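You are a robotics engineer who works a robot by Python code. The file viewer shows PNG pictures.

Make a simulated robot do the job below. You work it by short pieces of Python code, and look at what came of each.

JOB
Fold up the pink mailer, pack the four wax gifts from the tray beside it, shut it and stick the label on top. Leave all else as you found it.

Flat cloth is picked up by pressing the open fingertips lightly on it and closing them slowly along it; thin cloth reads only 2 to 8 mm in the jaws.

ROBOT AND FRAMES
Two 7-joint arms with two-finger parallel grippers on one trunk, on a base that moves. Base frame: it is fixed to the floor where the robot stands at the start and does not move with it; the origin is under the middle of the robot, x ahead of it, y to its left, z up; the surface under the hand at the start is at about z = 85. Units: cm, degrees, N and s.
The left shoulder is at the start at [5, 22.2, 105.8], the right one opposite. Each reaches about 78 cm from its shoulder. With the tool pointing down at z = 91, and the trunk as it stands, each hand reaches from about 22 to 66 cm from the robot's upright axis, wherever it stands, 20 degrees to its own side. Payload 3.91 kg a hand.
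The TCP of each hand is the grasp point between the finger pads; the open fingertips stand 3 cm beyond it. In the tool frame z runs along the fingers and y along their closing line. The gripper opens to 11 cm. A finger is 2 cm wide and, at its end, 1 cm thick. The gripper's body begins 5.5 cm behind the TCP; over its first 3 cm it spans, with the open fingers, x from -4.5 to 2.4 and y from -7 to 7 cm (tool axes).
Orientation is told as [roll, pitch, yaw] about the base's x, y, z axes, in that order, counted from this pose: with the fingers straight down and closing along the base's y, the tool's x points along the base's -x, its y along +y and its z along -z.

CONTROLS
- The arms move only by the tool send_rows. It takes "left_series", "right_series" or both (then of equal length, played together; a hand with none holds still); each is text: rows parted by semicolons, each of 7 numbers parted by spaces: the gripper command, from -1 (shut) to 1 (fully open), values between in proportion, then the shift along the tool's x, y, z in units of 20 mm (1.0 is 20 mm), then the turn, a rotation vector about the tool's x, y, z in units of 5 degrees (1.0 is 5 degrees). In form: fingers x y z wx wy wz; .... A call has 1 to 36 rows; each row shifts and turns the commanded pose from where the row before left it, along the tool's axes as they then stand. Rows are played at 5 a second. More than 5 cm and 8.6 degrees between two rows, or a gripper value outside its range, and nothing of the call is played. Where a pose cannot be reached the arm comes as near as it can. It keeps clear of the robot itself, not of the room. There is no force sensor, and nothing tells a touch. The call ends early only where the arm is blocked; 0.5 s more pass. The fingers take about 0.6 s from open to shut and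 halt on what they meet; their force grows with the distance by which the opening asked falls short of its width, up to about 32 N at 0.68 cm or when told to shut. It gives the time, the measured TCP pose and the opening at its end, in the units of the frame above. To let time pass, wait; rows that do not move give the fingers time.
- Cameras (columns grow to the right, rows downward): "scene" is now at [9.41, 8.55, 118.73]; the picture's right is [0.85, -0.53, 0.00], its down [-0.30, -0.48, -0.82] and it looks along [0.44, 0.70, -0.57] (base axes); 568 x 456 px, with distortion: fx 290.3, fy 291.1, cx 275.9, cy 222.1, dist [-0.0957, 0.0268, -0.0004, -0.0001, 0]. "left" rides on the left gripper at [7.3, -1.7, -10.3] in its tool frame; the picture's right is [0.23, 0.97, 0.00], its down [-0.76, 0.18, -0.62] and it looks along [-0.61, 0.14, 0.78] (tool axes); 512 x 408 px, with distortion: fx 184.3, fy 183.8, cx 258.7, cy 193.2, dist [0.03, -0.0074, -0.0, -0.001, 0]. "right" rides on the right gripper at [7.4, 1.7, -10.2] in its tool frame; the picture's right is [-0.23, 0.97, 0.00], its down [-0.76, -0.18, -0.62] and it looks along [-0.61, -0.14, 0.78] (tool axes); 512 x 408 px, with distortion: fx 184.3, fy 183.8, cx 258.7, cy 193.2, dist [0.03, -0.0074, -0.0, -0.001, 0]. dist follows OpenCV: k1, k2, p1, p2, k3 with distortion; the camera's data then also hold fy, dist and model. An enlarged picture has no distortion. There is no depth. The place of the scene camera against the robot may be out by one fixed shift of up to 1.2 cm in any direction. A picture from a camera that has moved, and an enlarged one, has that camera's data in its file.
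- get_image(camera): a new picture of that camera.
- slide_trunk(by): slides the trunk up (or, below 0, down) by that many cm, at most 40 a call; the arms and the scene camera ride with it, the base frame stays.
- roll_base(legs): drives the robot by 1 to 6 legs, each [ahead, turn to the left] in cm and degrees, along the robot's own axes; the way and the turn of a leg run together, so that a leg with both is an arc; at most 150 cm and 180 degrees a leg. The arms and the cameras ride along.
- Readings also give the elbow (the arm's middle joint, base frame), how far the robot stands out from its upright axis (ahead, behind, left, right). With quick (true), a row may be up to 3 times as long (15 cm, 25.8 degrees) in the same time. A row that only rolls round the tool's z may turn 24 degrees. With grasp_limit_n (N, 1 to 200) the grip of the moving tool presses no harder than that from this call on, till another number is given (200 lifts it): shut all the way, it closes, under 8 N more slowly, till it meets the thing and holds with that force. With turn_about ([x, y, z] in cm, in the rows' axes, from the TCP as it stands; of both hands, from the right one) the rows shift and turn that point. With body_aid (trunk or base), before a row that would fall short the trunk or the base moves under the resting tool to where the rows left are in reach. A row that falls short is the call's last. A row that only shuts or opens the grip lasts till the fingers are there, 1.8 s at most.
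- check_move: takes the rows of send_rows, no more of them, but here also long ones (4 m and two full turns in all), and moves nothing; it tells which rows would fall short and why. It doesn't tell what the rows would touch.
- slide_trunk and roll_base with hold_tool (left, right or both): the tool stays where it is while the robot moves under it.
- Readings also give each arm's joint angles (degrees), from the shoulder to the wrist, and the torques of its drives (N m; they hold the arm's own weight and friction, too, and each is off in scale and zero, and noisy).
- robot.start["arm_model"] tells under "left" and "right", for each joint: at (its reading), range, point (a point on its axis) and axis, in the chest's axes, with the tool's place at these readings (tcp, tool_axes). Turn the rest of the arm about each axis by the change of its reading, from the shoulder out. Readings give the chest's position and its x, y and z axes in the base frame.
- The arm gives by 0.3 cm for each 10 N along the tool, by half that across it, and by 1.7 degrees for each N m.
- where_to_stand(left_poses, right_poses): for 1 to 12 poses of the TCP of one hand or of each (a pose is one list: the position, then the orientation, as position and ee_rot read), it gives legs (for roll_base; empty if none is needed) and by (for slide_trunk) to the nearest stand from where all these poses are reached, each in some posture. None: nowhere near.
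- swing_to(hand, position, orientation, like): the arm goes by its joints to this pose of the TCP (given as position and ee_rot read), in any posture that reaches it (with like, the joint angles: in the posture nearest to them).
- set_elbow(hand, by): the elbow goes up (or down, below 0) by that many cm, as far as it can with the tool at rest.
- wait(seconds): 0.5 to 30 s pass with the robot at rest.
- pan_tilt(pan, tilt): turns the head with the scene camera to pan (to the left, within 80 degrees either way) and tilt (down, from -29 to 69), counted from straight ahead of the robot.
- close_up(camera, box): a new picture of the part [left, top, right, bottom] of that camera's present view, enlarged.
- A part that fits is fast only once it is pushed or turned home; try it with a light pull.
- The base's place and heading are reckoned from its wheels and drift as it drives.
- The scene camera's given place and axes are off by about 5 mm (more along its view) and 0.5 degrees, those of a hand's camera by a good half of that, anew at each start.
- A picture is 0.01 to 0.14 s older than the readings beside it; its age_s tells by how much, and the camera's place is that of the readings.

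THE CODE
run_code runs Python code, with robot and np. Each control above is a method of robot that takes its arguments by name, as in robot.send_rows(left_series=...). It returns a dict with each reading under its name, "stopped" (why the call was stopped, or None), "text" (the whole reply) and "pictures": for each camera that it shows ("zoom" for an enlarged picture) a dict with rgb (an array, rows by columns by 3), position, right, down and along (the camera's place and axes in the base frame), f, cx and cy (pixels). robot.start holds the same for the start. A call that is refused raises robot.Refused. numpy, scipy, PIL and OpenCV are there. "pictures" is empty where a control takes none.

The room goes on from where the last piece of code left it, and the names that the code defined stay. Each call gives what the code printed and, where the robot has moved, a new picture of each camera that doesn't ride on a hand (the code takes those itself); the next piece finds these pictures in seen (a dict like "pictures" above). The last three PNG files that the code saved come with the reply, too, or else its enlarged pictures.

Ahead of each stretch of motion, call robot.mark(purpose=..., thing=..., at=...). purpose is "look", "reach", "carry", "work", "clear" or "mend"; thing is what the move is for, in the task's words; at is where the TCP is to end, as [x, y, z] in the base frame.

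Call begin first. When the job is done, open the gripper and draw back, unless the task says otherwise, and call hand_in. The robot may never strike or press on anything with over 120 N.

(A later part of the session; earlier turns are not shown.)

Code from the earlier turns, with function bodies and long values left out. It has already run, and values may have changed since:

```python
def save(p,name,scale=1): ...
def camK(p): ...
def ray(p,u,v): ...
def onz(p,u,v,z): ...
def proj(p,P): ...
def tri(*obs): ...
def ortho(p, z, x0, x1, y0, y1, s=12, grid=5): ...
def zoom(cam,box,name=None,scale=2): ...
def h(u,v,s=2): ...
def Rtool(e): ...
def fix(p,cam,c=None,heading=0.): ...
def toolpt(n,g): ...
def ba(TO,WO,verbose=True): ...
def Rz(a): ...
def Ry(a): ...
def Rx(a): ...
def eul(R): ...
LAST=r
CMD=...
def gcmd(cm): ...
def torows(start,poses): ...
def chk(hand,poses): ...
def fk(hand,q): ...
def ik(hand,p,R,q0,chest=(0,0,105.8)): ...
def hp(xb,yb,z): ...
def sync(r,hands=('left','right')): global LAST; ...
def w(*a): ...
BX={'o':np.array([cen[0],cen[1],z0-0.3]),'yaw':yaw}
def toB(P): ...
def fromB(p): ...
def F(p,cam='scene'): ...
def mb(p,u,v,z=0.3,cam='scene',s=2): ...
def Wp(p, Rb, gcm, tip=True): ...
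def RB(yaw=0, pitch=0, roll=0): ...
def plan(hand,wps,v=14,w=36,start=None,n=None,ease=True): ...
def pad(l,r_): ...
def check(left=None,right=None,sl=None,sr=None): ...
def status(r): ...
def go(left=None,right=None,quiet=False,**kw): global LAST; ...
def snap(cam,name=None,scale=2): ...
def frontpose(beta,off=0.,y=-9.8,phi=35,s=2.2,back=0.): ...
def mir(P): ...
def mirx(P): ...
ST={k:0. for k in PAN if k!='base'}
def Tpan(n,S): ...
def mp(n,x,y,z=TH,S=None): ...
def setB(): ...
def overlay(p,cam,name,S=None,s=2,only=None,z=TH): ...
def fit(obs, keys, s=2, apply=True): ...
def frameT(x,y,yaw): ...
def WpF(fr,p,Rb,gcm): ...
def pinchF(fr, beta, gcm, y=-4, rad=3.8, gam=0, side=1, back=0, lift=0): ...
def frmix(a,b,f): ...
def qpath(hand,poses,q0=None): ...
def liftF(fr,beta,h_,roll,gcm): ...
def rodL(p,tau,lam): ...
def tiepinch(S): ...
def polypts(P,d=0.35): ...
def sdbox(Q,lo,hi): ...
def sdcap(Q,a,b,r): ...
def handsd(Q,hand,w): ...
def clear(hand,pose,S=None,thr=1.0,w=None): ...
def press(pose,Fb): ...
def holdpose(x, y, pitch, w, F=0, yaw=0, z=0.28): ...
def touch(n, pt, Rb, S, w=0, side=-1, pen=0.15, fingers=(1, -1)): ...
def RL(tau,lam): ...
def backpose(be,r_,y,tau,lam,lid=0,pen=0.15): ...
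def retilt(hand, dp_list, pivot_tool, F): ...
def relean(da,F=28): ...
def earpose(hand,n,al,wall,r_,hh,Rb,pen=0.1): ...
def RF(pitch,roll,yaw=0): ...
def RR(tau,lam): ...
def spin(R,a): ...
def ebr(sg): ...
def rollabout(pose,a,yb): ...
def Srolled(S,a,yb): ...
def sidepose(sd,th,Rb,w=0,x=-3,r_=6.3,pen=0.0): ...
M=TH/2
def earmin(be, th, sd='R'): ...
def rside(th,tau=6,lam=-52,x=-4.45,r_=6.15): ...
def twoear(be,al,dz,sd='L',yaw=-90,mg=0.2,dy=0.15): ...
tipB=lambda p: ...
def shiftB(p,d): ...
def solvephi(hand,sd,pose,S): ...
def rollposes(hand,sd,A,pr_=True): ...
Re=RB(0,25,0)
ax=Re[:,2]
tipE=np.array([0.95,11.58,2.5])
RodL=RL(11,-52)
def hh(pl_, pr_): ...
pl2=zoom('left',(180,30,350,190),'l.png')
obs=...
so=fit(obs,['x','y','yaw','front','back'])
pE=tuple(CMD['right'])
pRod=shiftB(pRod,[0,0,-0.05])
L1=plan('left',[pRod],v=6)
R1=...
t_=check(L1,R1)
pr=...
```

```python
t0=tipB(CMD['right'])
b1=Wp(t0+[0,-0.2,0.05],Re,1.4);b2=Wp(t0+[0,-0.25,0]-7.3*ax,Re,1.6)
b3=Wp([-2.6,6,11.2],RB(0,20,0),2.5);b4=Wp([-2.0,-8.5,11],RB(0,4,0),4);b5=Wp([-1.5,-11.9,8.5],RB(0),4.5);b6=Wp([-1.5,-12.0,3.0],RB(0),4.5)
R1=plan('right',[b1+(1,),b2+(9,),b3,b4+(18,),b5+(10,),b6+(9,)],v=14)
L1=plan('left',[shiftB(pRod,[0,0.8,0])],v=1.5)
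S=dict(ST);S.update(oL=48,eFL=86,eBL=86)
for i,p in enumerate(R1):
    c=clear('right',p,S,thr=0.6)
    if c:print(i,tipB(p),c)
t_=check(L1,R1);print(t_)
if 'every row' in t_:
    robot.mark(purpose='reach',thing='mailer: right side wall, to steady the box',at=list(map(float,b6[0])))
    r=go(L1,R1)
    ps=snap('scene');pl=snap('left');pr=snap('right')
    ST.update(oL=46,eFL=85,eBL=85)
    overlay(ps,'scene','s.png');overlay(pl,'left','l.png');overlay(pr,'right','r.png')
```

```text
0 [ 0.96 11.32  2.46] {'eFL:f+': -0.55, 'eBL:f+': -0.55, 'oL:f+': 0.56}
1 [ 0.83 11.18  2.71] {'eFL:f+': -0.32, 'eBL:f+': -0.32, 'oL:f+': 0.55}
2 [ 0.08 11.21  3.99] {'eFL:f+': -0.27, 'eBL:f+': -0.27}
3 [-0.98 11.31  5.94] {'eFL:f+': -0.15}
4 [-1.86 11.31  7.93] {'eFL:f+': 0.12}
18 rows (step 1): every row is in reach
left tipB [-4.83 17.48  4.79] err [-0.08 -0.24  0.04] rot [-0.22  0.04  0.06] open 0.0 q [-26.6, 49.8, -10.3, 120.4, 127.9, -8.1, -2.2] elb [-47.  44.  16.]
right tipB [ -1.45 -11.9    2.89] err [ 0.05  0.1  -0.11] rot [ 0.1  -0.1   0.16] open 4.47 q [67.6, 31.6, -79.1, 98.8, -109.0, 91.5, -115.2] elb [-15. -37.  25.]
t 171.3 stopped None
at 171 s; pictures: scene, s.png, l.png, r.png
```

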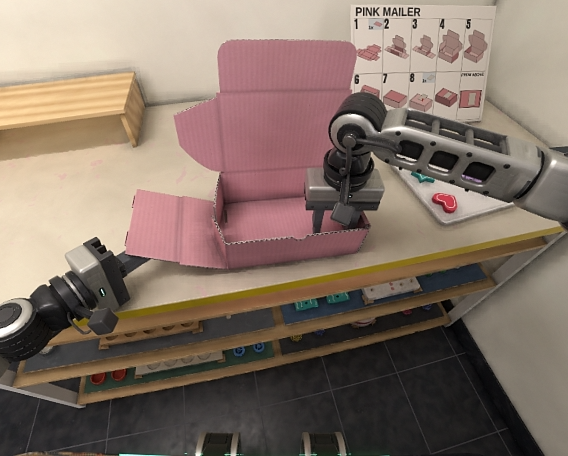

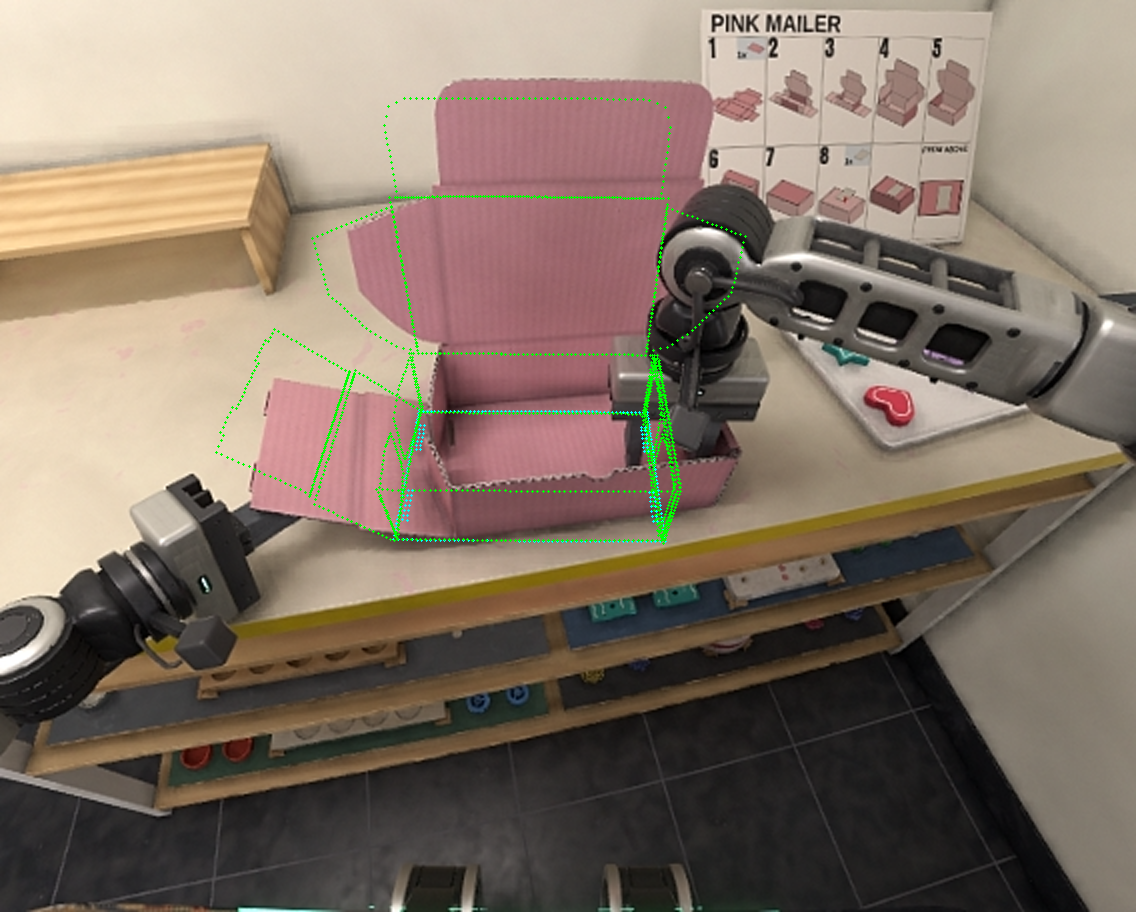

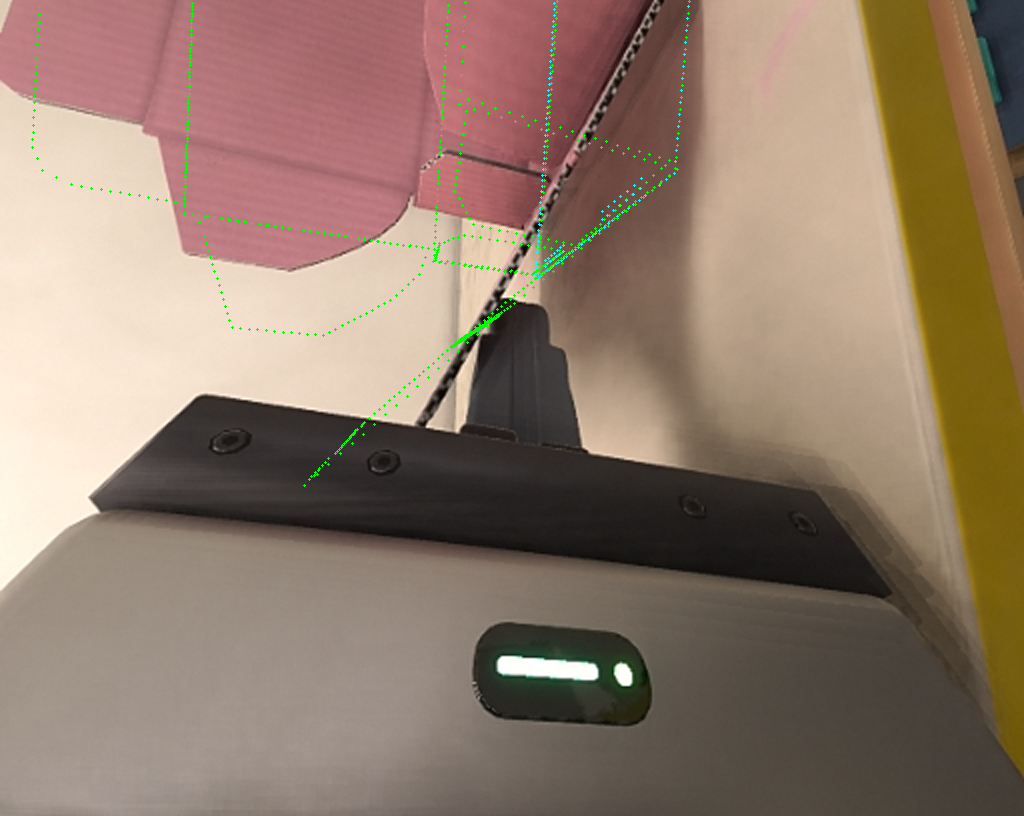

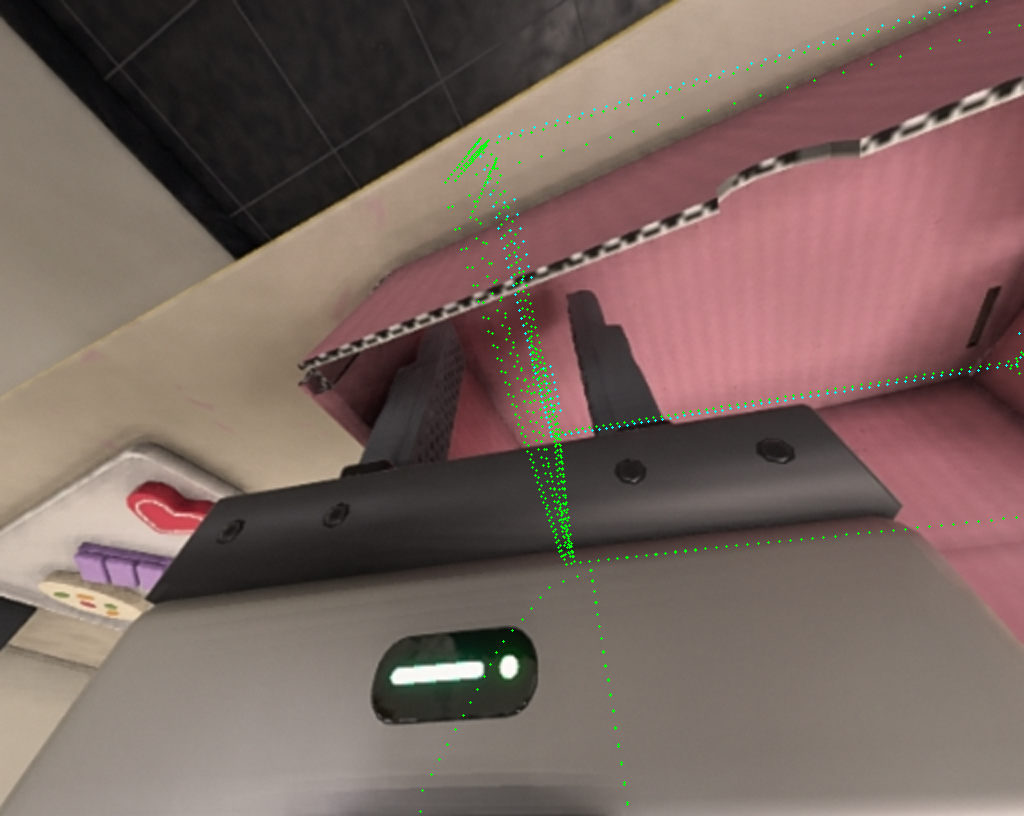

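```python
ps2=zoom('scene',(115,160,265,285),'s.png');ps3=zoom('scene',(270,160,390,280),'z.png');pl2=zoom('left',(190,0,350,220),'l.png')
```

```text
at 171 s; pictures: s.png, z.png, l.png
```

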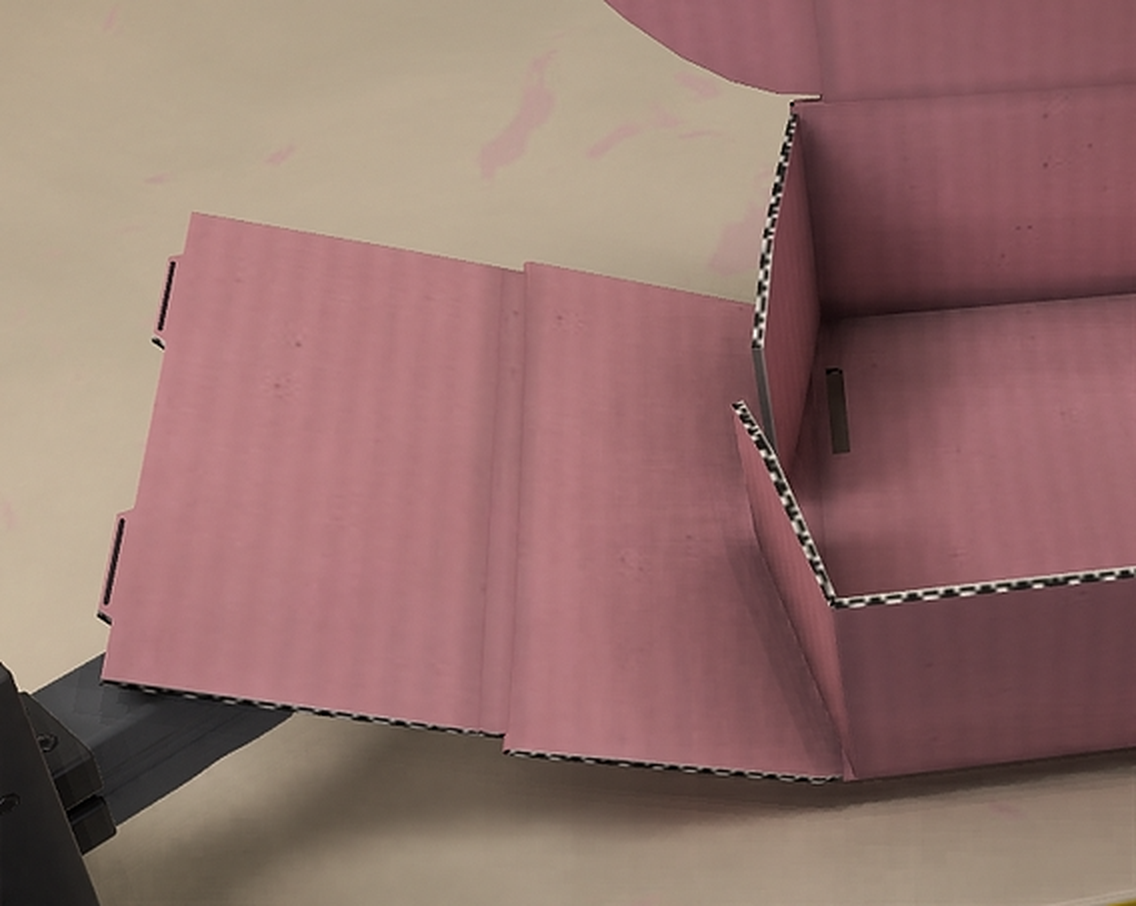

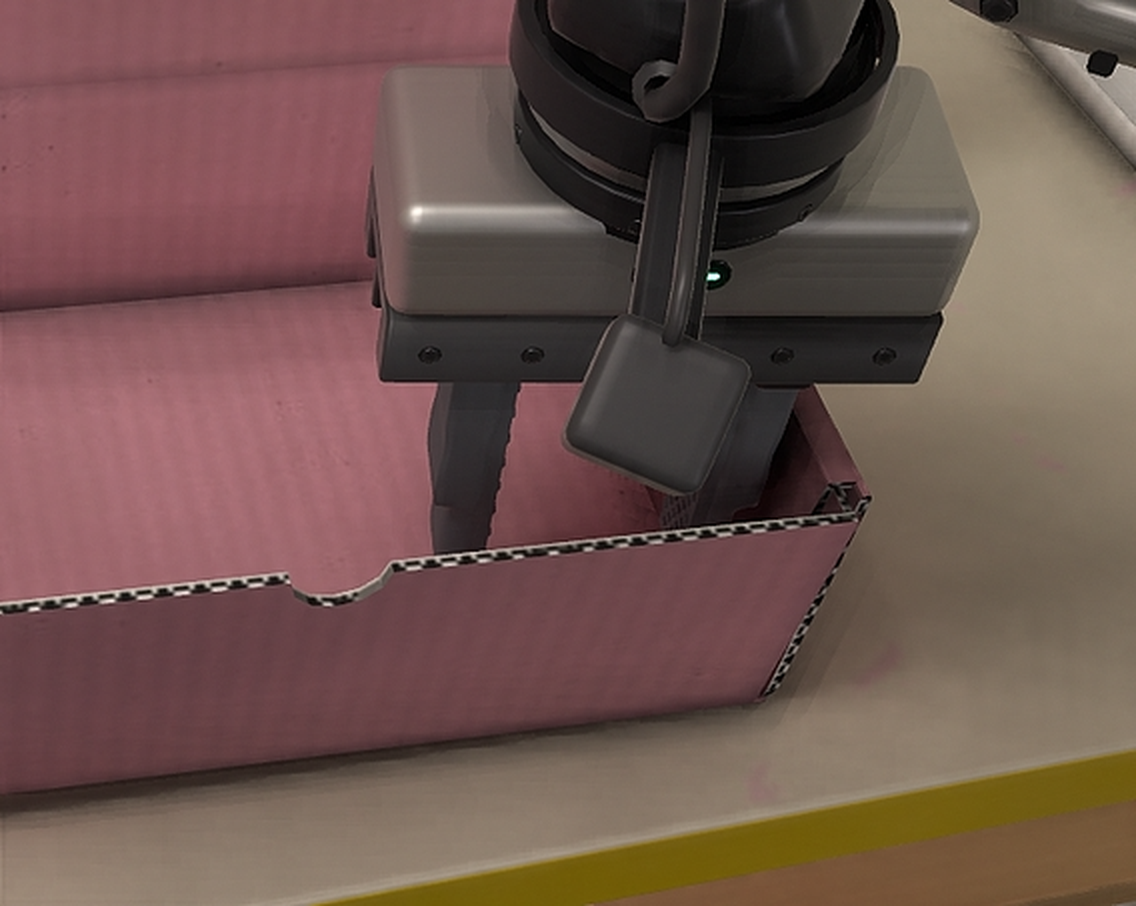

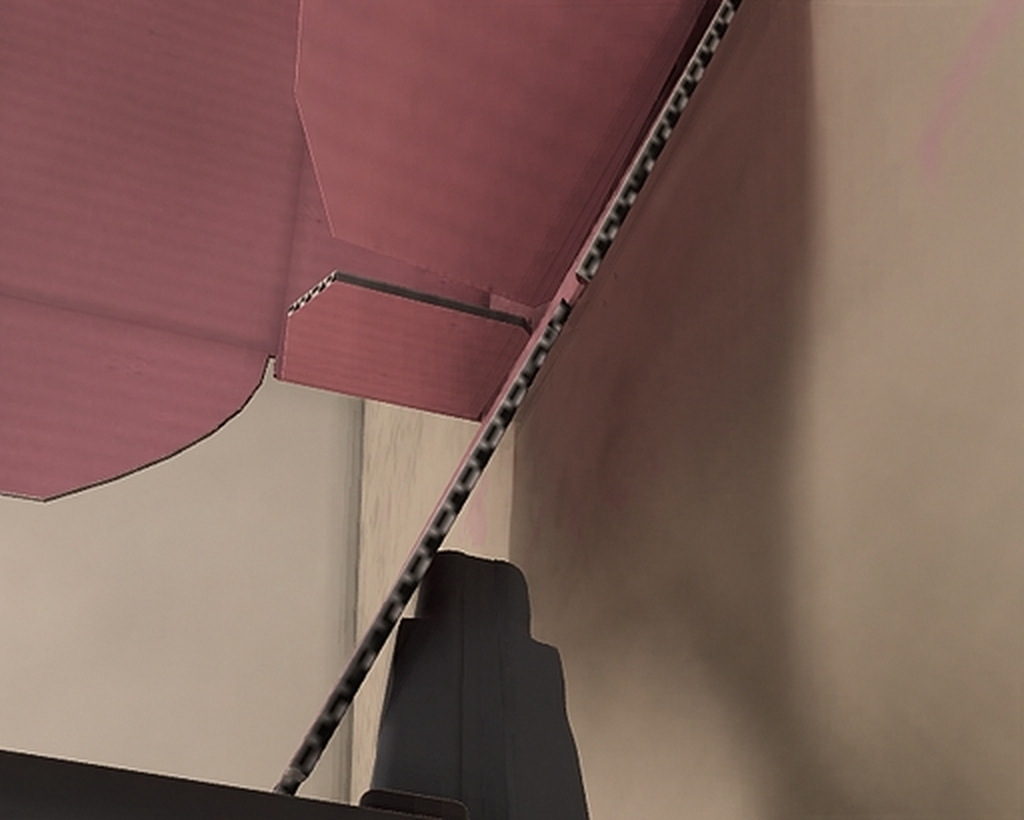

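```python
BX0=dict(BX)
ST.update(x=35.5,y=56.5,yaw=19,oL=24,eFL=80,eBL=82,front=86,back=87,sL=0,iL=0)
obs=[(ps2,'scene',(833,603),'front',(-15.42,11.58,M)),(ps2,'scene',(738,404),'eFL',(-13.65,18.75,M)),(ps2,'scene',(757,346),'eBL',(13.65,18.75,M)),(ps2,'scene',(793,101),'back',(15.31,11.58,M)),
(ps2,'scene',(505,750),'oL',(-7.75,19.65,M)),(ps2,'scene',(526,262),'oL',(7.75,19.65)),(ps2,'scene',(102,683),'iL',(-7.07,27.87,M)),(ps2,'scene',(193,212),'iL',(7.07,27.87)),(ps2,'scene',(842,780),'oL',(-7.75,11.85,M)),
(ps3,'scene',(856,517),'front',(-15.42,-11.58,M)),(ps3,'scene',(770,694),'oR',(-7.75,-11.9,M)),
(pl2,'left',(296,92),'eFL',(-14.9,16.3,0)),(pl2,'left',(331,235),'eFL',(-13.65,18.75,0)),(pl2,'left',(337,275),'eBL',(13.65,18.75,M)),(pl2,'left',(277,377),'back',(15.31,11.58,M)),(pl2,'left',(587,277),'oL',(-7.75,19.65,M)),
(pr,'right',(302,368),'front',(-15.42,-11.58,M)),(ps,'scene',(349,230),'dL',(27.2,17.55)),(ps,'scene',(433,186),'lid',(30.25,10.75))]
so=fit(obs,['x','y','z','rx','ry','yaw','front','back','eFL','eBL','oL','iL','lid','dL']);print(so.fun.round(2))
print('corners z',[round(mp('base',x,y,0)[2]-85.05,2) for x in(-7.65,7.65) for y in(11.85,-11.85)])
print('old frame origin',toB([ST['x'],ST['y'],ST['z']]))
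setB();status(LAST)
print('R',clear('right',CMD['right'],ST,thr=2),'L',clear('left',CMD['left'],ST,thr=2))
overlay(ps2,'scene','s.png');overlay(pl2,'left','l.png')
```

```text
fit {'x': 36.51, 'y': 56.98, 'z': 85.73, 'rx': 3.21, 'ry': -0.41, 'yaw': 20.68, 'front': 86.04, 'back': 88.11, 'eFL': 75.35, 'eBL': 79.64, 'oL': 21.66, 'iL': 2.17, 'lid': -1.55, 'dL': 1.13} max res 0.12
[-0.03  0.05 -0.01 -0.01 -0.03 -0.02 -0.04  0.02 -0.02 -0.    0.1   0.05 -0.08  0.05 -0.02  0.02 -0.05 -0.01 -0.02  0.03  0.01  0.08 -0.03  0.04 -0.03 -0.02
 -0.02 -0.1  -0.02 -0.08  0.06  0.1   0.02 -0.02 -0.03  0.07  0.01  0.03  0.02 -0.01 -0.02  0.05  0.    0.03  0.09  0.03 -0.03  0.1  -0.12 -0.08 -0.02  0.04
 -0.    0.06 -0.04 -0.02 -0.1   0.    0.    0.    0.   -0.    0.    0.    0.   -0.   -0.   -0.    0.   -0.   -0.  ]
corners z [np.float64(1.29), np.float64(-0.04), np.float64(1.4), np.float64(0.07)]
old frame origin [ 1.6  -3.92  0.68]
left tipB [-2.49 22.2   4.79] err [-0.12 -0.22  0.04] rot [-0.21  0.08  0.06] open 0.0 q [-26.6, 49.8, -10.3, 120.4, 127.9, -8.1, -2.2] elb [-39.  55.  16.]
right tipB [-4.43 -7.3   2.89] err [ 0.06  0.09 -0.11] rot [ 0.08 -0.12  0.16] open 4.47 q [67.6, 31.6, -79.1, 98.8, -109.0, 91.5, -115.2] elb [-23. -30.  25.]
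t 171.3 stopped None
R {'front:f-': 1.66, 'eFR:f-': 0.49, 'oR:f-': 0.79, 'sR:f-': 0.41, 'iR:f-': 0.19} L {'iL:f+': 1.14, 'iL:f-': 0.11, 'iL:body': 1.15, 'tbl:body': 0.78}
at 171 s; pictures: s.png, l.png
```

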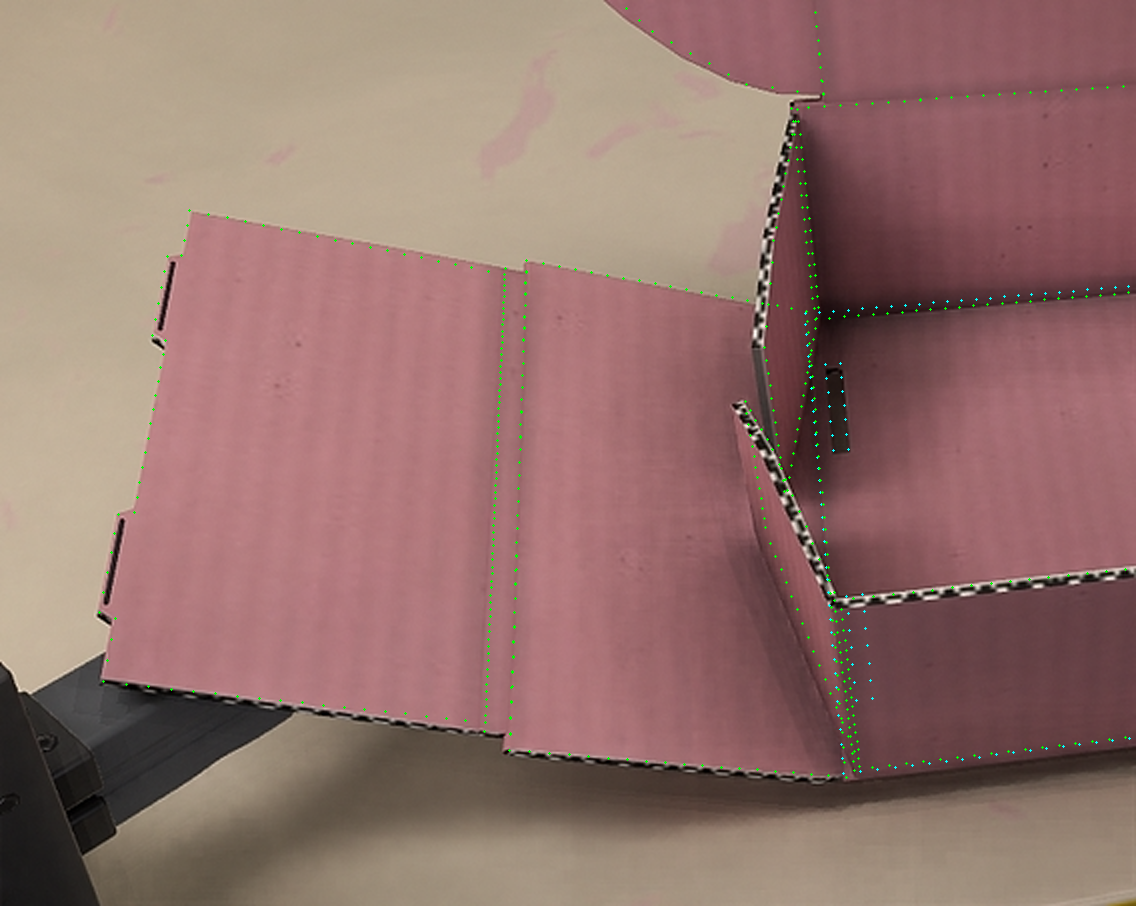

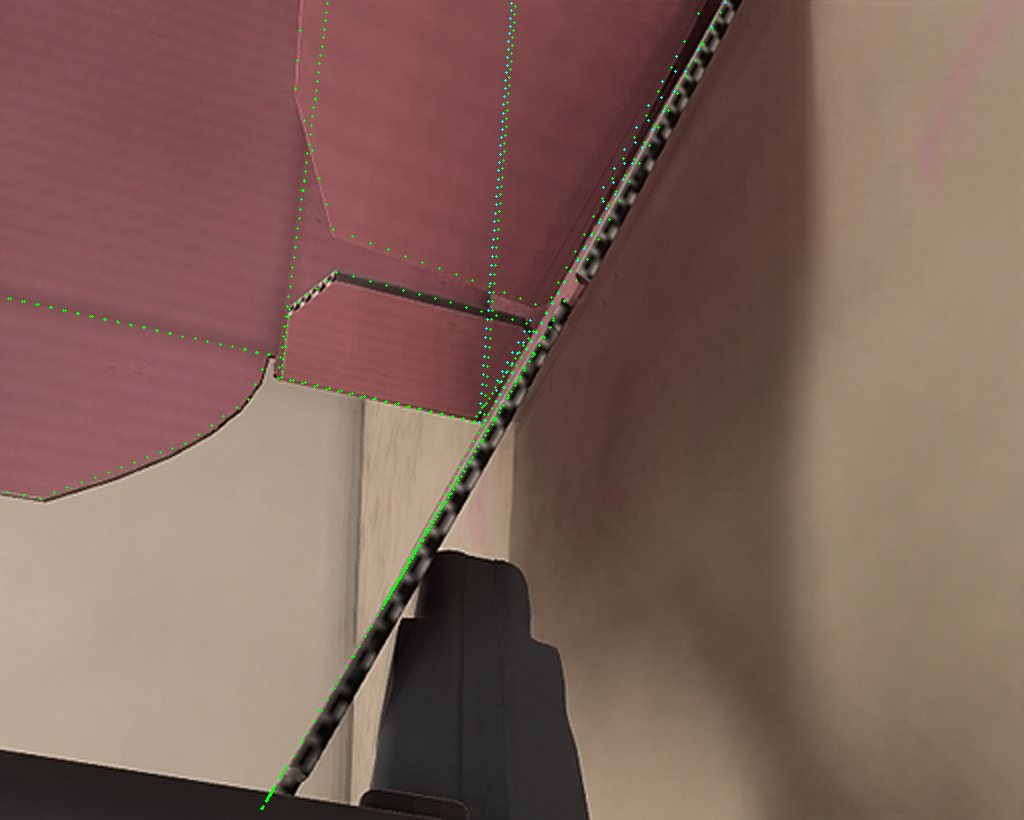

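```python
ST.update(z=85.05,rx=0,ry=0);setB()
h1=Wp([-3.3,-5.6,2.0],RB(-4),7);h2=Wp([-2.8,-5.1,1.0],RB(0),8.2);h3=Wp([-2.8,-5.1,-0.5],RB(0),8.2)
R1=plan('right',[h1+(4,),h2+(3,),h3+(1.5,)],w=15)
for i,p in enumerate(R1):
    c=clear('right',p,ST,thr=0.6)
    if c:print(i,tipB(p),c)
S=dict(ST)
for th,top in((22,30),(26,15),(30,0)):
    S.update(oL=th,sL=top/2,iL=top/2);print(th,clear('left',CMD['left'],S,thr=1.5))
t_=check(None,R1);print(t_)
if 'every row' in t_:
    robot.mark(purpose='mend',thing='mailer: press its floor down to hold it',at=list(map(float,h3[0])))
    r=go(None,R1)
    ps2=zoom('scene',(115,160,265,285),'s.png');pl2=zoom('left',(190,0,350,220),'l.png');pr=snap('right','r.png')
```

```text
0 [-4.28 -7.04  2.88] {'eFR:f-': 0.36, 'sR:f-': 0.16, 'iR:f-': 0.08}
1 [-3.87 -6.4   2.6 ] {'sR:f-': 0.42, 'iR:f-': 0.35}
2 [-3.53 -5.89  2.27] {'sR:f-': 0.57, 'iR:f-': 0.49}
3 [-3.24 -5.53  1.91] {'sR:f-': 0.59, 'iR:f-': 0.5}
4 [-2.95 -5.23  1.44] {'iR:f-': 0.54}
5 [-2.8 -5.1  1. ] {'sR:f-': 0.54, 'iR:f-': 0.42}
6 [-2.8  -5.1   0.66] {'base:f+': 0.39, 'base:f-': 0.39, 'sR:f-': 0.53, 'sR:body': 0.4, 'iR:f-': 0.41, 'iR:body': 0.4}
7 [-2.8  -5.1   0.34] {'base:f+': 0.07, 'base:f-': 0.07, 'eFR:body': 0.54, 'sR:f-': 0.53, 'sR:body': 0.24, 'iR:f-': 0.4, 'iR:body': 0.24, 'tbl:tip': 0.34}
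8 [-2.8  -5.1   0.04] {'base:f+': -0.23, 'base:f-': -0.23, 'eFR:body': 0.45, 'sR:f-': 0.53, 'sR:body': 0.23, 'iR:f-': 0.39, 'iR:body': 0.23, 'tbl:tip': 0.04}
9 [-2.8  -5.1  -0.21] {'base:f+': -0.48, 'base:f-': -0.48, 'eFR:body': 0.45, 'sR:f-': 0.56, 'sR:body': 0.23, 'iR:f-': 0.38, 'iR:body': 0.23, 'tbl:tip': -0.21}
10 [-2.8  -5.1  -0.42] {'base:f+': -0.48, 'base:f-': -0.58, 'eFR:body': 0.45, 'sR:body': 0.23, 'iR:f-': 0.38, 'iR:body': 0.22, 'tbl:tip': -0.42}
11 [-2.8 -5.1 -0.5] {'base:f+': -0.48, 'base:f-': -0.58, 'eFR:body': 0.45, 'sR:body': 0.23, 'iR:f-': 0.37, 'iR:body': 0.22, 'tbl:tip': -0.5}
22 {'iL:f+': 0.79, 'iL:f-': 0.1, 'tbl:body': 0.78}
26 {'iL:f+': 0.79, 'iL:f-': 0.05, 'tbl:body': 0.78}
30 {'iL:f+': 0.83, 'iL:f-': -0.04, 'iL:body': 1.5, 'tbl:body': 0.78}
12 rows (step 1): every row is in reach
left tipB [-2.61 22.34  4.92] err [-0.24 -0.08  0.16] rot [-0.28  0.02  0.06] open 0.0 q [-26.6, 49.7, -10.3, 120.3, 127.9, -8.1, -2.3] elb [-39.  55.  16.]
right tipB [-2.65 -5.04  0.28] err [0.15 0.07 0.78] rot [-0.1   0.   -0.18] open 8.18 q [67.0, 25.5, -82.0, 90.8, -110.7, 88.1, -126.1] elb [-21. -27.  24.]
t 173.9 stopped None
at 174 s; pictures: scene, s.png, l.png, r.png
```

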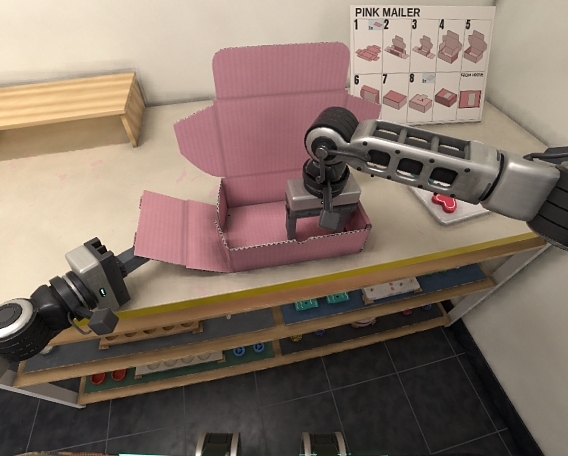

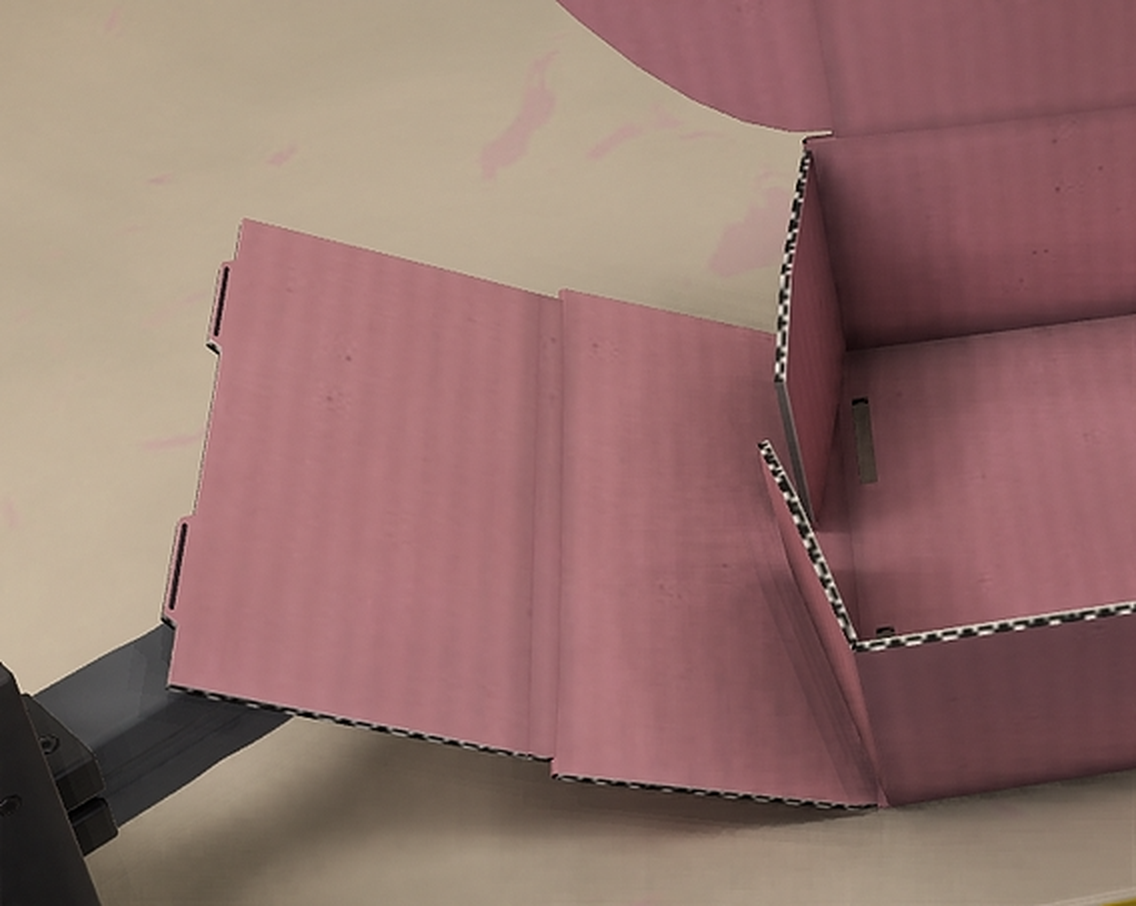

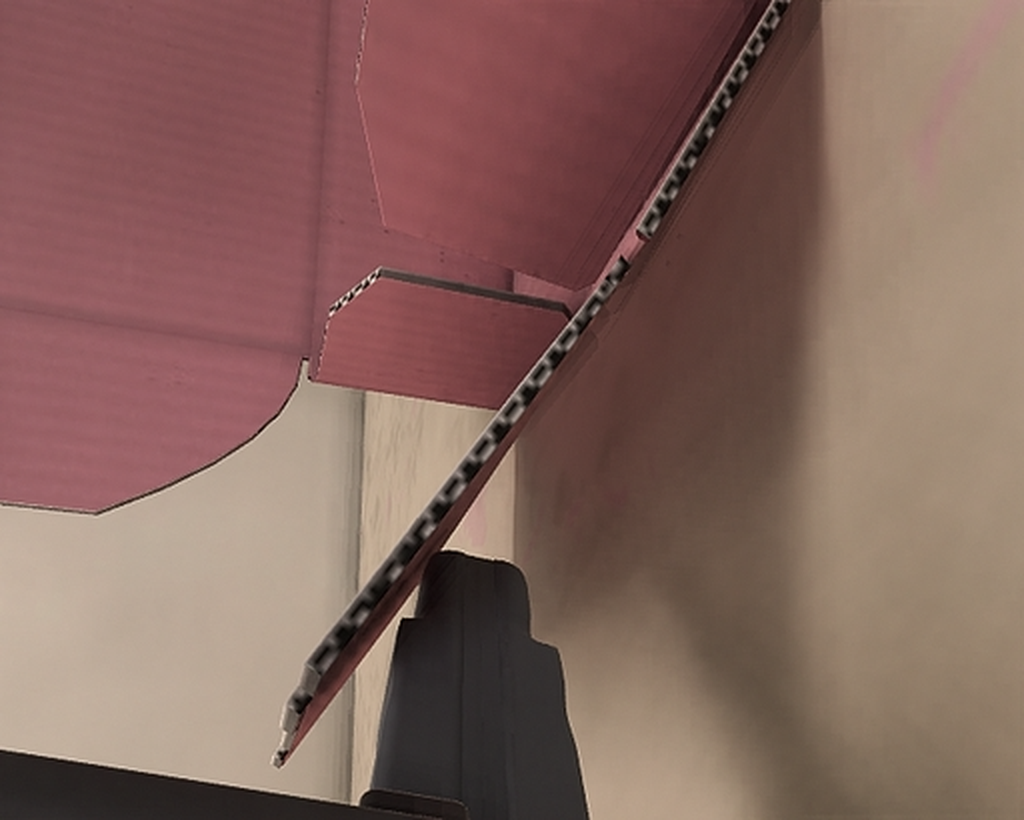

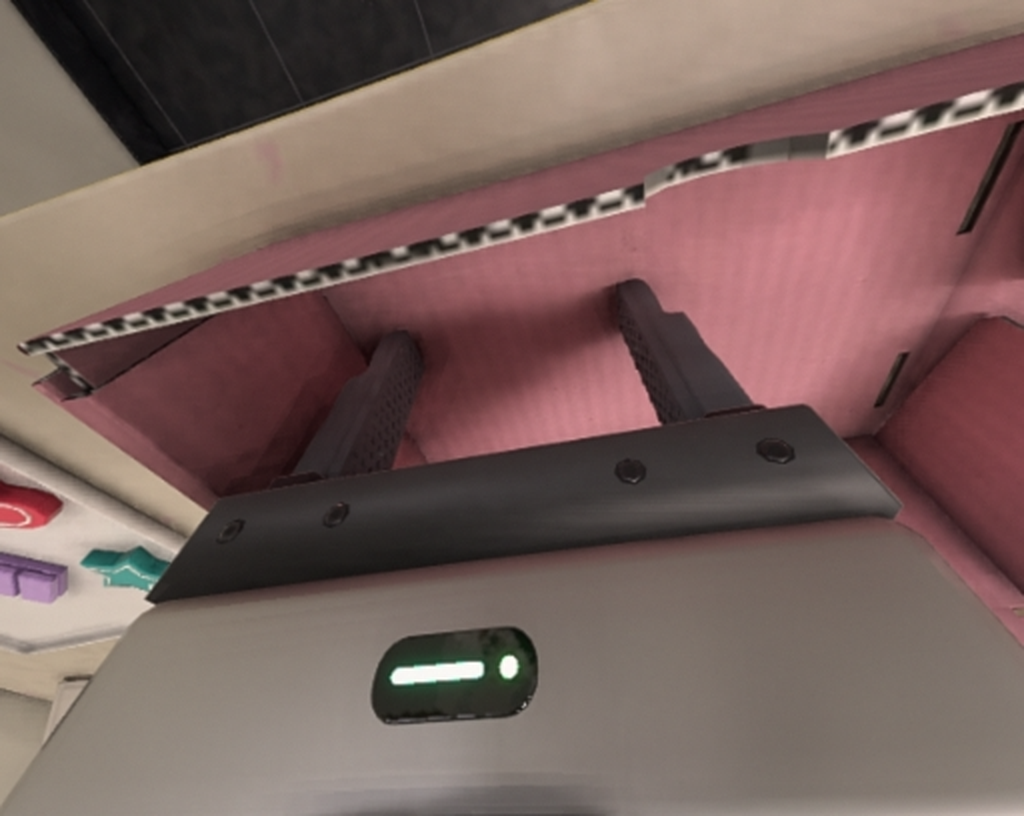

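```python
ST.update(oL=26,iL=6)
obs=[(ps2,'scene',(856,647),'front',(-15.42,11.58,M)),(ps2,'scene',(764,442),'eFL',(-13.65,18.75,M)),(ps2,'scene',(779,380),'eBL',(13.65,18.75,M)),(ps2,'scene',(805,138),'back',(15.31,11.58,M)),
(ps2,'scene',(553,775),'oL',(-7.75,19.65,M)),(ps2,'scene',(562,290),'oL',(7.75,19.65)),(ps2,'scene',(169,686),'iL',(-7.07,27.87,M)),(ps2,'scene',(244,219),'iL',(7.07,27.87)),(ps2,'scene',(879,807),'oL',(-7.75,11.85,M)),
(pl2,'left',(357,83),'eFL',(-14.9,16.3,0)),(pl2,'left',(385,230),'eFL',(-13.65,18.75,0)),(pl2,'left',(380,271),'eBL',(13.65,18.75,M)),(pl2,'left',(311,380),'back',(15.31,11.58,M)),(pl2,'left',(644,235),'oL',(-7.75,19.65,M)),(pl2,'left',(316,667),'iL',(-7.07,27.87,M)),
(pr,'right',(22,347),'front',(-15.42,-11.58,M)),(pr,'right',(1008,318),'eBL',(8.2,18.6,M))]
so=fit(obs,['x','y','yaw','front','back','eFL','eBL','oL','iL']);print(so.fun.round(2))
setB();status(LAST)
for n,s in(('eFL',-1),('eBL',1)):
    T=np.linalg.inv(Tpan('oL',ST));print(n,[(T@np.r_[mp(n,s*x,y,0),1])[:3].round(2) for x,y in((8.3,18.75),(8,18.45))])
overlay(ps2,'scene','s.png');overlay(pl2,'left','l.png')
```

```text
fit {'x': 36.56, 'y': 56.32, 'yaw': 20.85, 'front': 85.02, 'back': 86.5, 'eFL': 75.91, 'eBL': 79.55, 'oL': 27.41, 'iL': 6.02} max res 0.16
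[ 0.05  0.03  0.04  0.01  0.05  0.03  0.05 -0.04  0.02 -0.04  0.12  0.02 -0.05  0.02 -0.02 -0.05 -0.01 -0.04 -0.02  0.04  0.02 -0.01 -0.   -0.01  0.02  0.04
  0.02  0.01  0.01  0.03 -0.    0.02 -0.12  0.   -0.03  0.1   0.03  0.14 -0.    0.01  0.01  0.01  0.01 -0.06  0.04 -0.02 -0.04  0.04 -0.13 -0.07 -0.16  0.
 -0.    0.   -0.   -0.    0.   -0.    0.    0.  ]
left tipB [-2.35 22.98  4.92] err [-0.24 -0.08  0.16] rot [-0.28  0.02  0.06] open 0.0 q [-26.6, 49.7, -10.3, 120.3, 127.9, -8.1, -2.3] elb [-39.  56.  16.]
right tipB [-2.47 -4.4   0.28] err [0.15 0.07 0.78] rot [-0.1   0.   -0.18] open 8.18 q [67.0, 25.5, -82.0, 90.8, -110.7, 88.1, -126.1] elb [-21. -26.  24.]
t 173.9 stopped None
eFL [array([-0.81, 13.85,  0.5 ]), array([-1.07, 13.64,  0.25])]
eBL [array([ 0.68, 13.38,  0.56]), array([ 0.95, 13.18,  0.3 ])]
at 174 s; pictures: s.png, l.png
```

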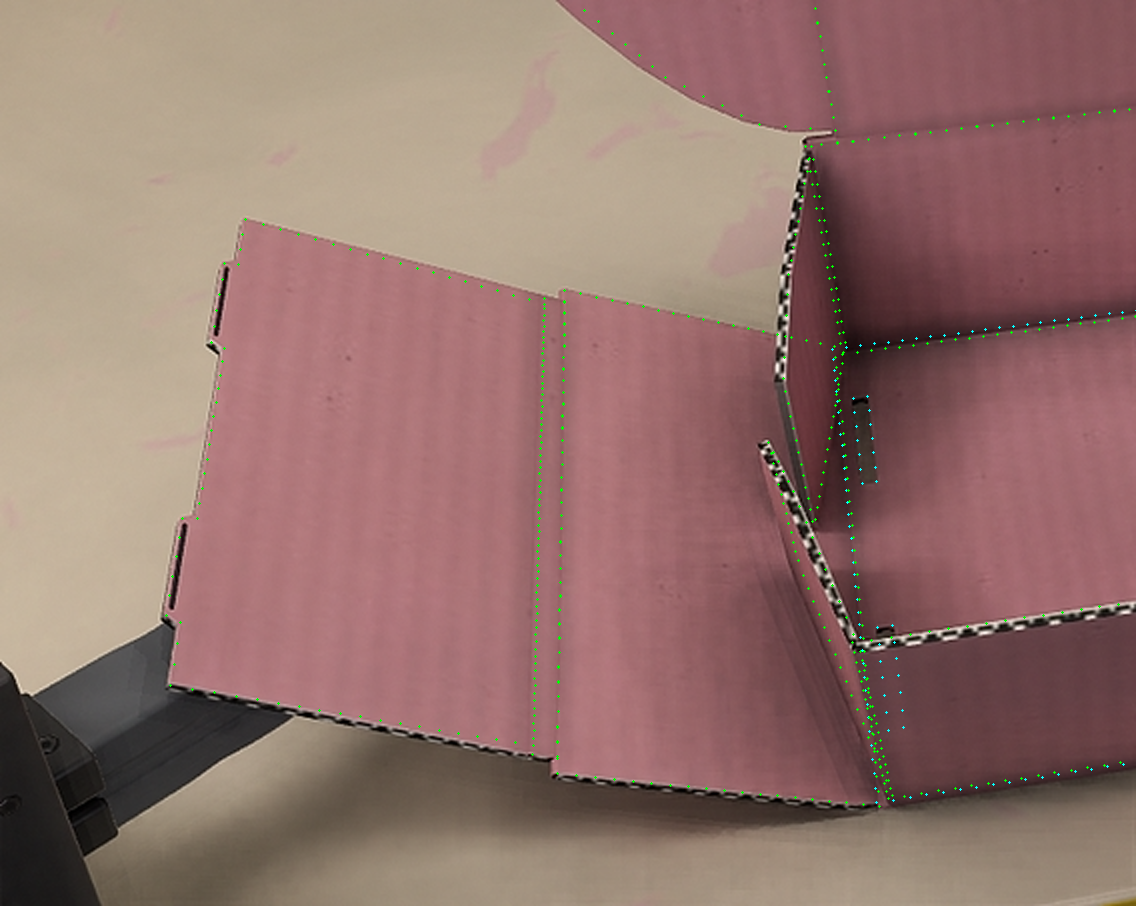

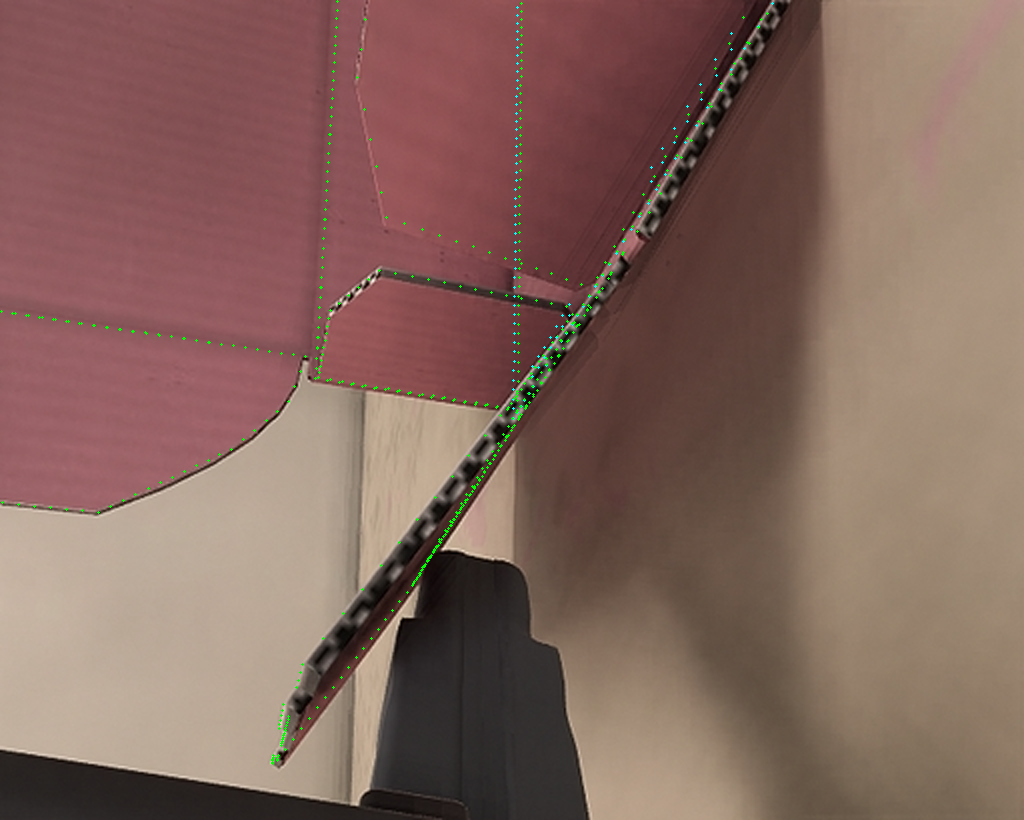

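```python
def lside(th,tau,lam,x=-5.2,r_=7.0,sp=0): return sidepose('L',th,spin(RL(tau,lam),-sp),x=x,r_=r_)[0]
q1=lside(26,22,-54);q2=lside(33,18,-54)
m1=Wp([-3.9,20.6,3.4],RL(17,-50),0)
L1=plan('left',[m1+(4,),q1+(3,),q2+(1.2,)],w=18)
S=dict(ST)
for i,p in enumerate(L1):
    print(i,tipB(p),clear('left',p,S,thr=0.8))
t_=check(L1);print(t_)
print('edge x at y=23:',[toB([x,(44.17-0.925*x)/0.379,85]).round(1) for x in(14,15,16,18)])
```

```text
0 [-2.33 22.77  4.62] {'iL:f-': 0.01, 'tbl:body': 0.74}
1 [-2.73 22.21  4.35] {'iL:f-': -0.05, 'tbl:body': 0.68}
2 [-3.11 21.69  4.08] {'iL:f+': 0.74, 'iL:f-': -0.15, 'tbl:body': 0.61}
3 [-3.46 21.21  3.8 ] {'iL:f+': 0.7, 'iL:f-': -0.21, 'tbl:body': 0.54}
4 [-3.78 20.77  3.52] {'sL:f+': 0.75, 'sL:f-': 0.52, 'iL:f+': 0.68, 'iL:f-': -0.3, 'tbl:body': 0.46}
5 [-4.09 20.34  3.22] {'oL:f-': 0.54, 'sL:f+': 0.68, 'sL:f-': 0.01, 'iL:f+': 0.68, 'iL:f-': -0.35, 'tbl:body': 0.37}
6 [-4.43 19.88  2.85] {'oL:f+': 0.79, 'oL:f-': 0.01, 'sL:f+': 0.77, 'sL:f-': -0.12, 'iL:f+': 0.77, 'iL:f-': -0.37, 'tbl:body': 0.21}
7 [-4.73 19.47  2.5 ] {'oL:f-': -0.05, 'sL:f-': -0.07, 'iL:f-': -0.39, 'tbl:body': 0.07}
8 [-4.94 19.17  2.25] {'oL:f-': -0.01, 'sL:f-': -0.08, 'iL:f-': -0.41, 'tbl:body': 0.03}
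9 [-5.01 19.01  2.23] {'oL:f+': 0.79, 'oL:f-': -0.08, 'sL:f+': 0.76, 'sL:f-': -0.14, 'iL:f-': -0.47, 'tbl:body': 0.02}
10 [-5.01 18.85  2.42] {'oL:f+': 0.59, 'oL:f-': -0.24, 'sL:f+': 0.57, 'sL:f-': -0.25, 'iL:f+': 0.67, 'iL:f-': -0.56, 'tbl:body': -0.02}
11 [-4.96 18.73  2.74] {'oL:f+': 0.3, 'oL:f-': -0.49, 'sL:f+': 0.29, 'sL:f-': -0.49, 'iL:f+': 0.4, 'iL:f-': -0.73, 'tbl:body': 0.06}
12 [-4.91 18.7   2.94] {'oL:f+': 0.13, 'oL:f-': -0.61, 'sL:f+': 0.12, 'sL:f-': -0.63, 'iL:f+': 0.21, 'iL:f-': -0.81, 'tbl:body': 0.14}
13 rows (step 1): every row is in reach
edge x at y=23: [array([-11.8,  32.4,  -0. ]), array([-11.7,  29.7,  -0. ]), array([-11.7,  27.1,  -0. ]), array([-11.5,  21.8,  -0. ])]
at 174 s; pictures: scene
```

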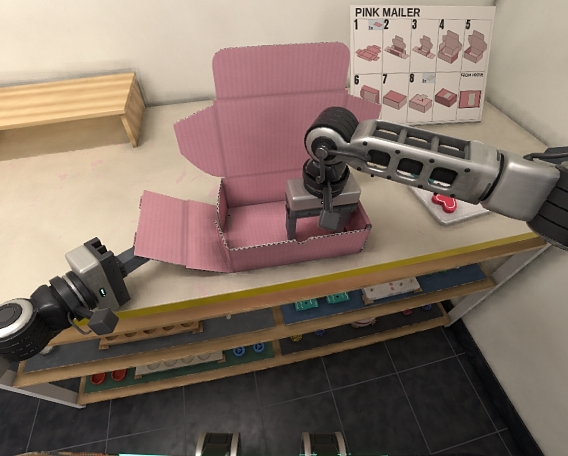

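```python
q1=lside(26.5,24,-56,x=-5.0);q2=lside(33,21,-56,x=-5.0)
m1=Wp([-3.8,20.6,3.4],RL(18,-51),0)
L1=plan('left',[m1+(4,),q1+(3,),q2+(1.0,)],w=18)
print([clear('left',p,ST,thr=0.8).get('tbl:body') for p in L1])
t_=check(L1);print(t_)
if 'every row' in t_:
    robot.mark(purpose='work',thing='mailer: raise the left side wall against its ears',at=list(map(float,q2[0])))
    r=go(L1)
    ps2=zoom('scene',(115,160,265,285),'s.png');pl2=zoom('left',(170,0,370,220),'l.png');pr=snap('right','r.png')
```

```text
[0.76, 0.71, 0.68, 0.64, 0.61, 0.56, 0.46, 0.41, 0.48, 0.44, 0.46, 0.58, 0.68]
13 rows (step 1): every row is in reach
left tipB [-5.02 18.58  3.04] err [-0.24 -0.13  0.09] rot [-0.11  0.2  -0.35] open 0.0 q [-7.9, 55.6, -45.2, 131.9, 144.7, 36.5, -16.5] elb [-32.  56.  17.]
right tipB [-2.45 -4.39  0.28] err [0.17 0.07 0.78] rot [-0.   -0.2  -0.28] open 8.18 q [67.0, 25.5, -82.0, 90.8, -110.7, 88.0, -126.1] elb [-21. -26.  24.]
t 177.0 stopped None
at 177 s; pictures: scene, s.png, l.png, r.png
```

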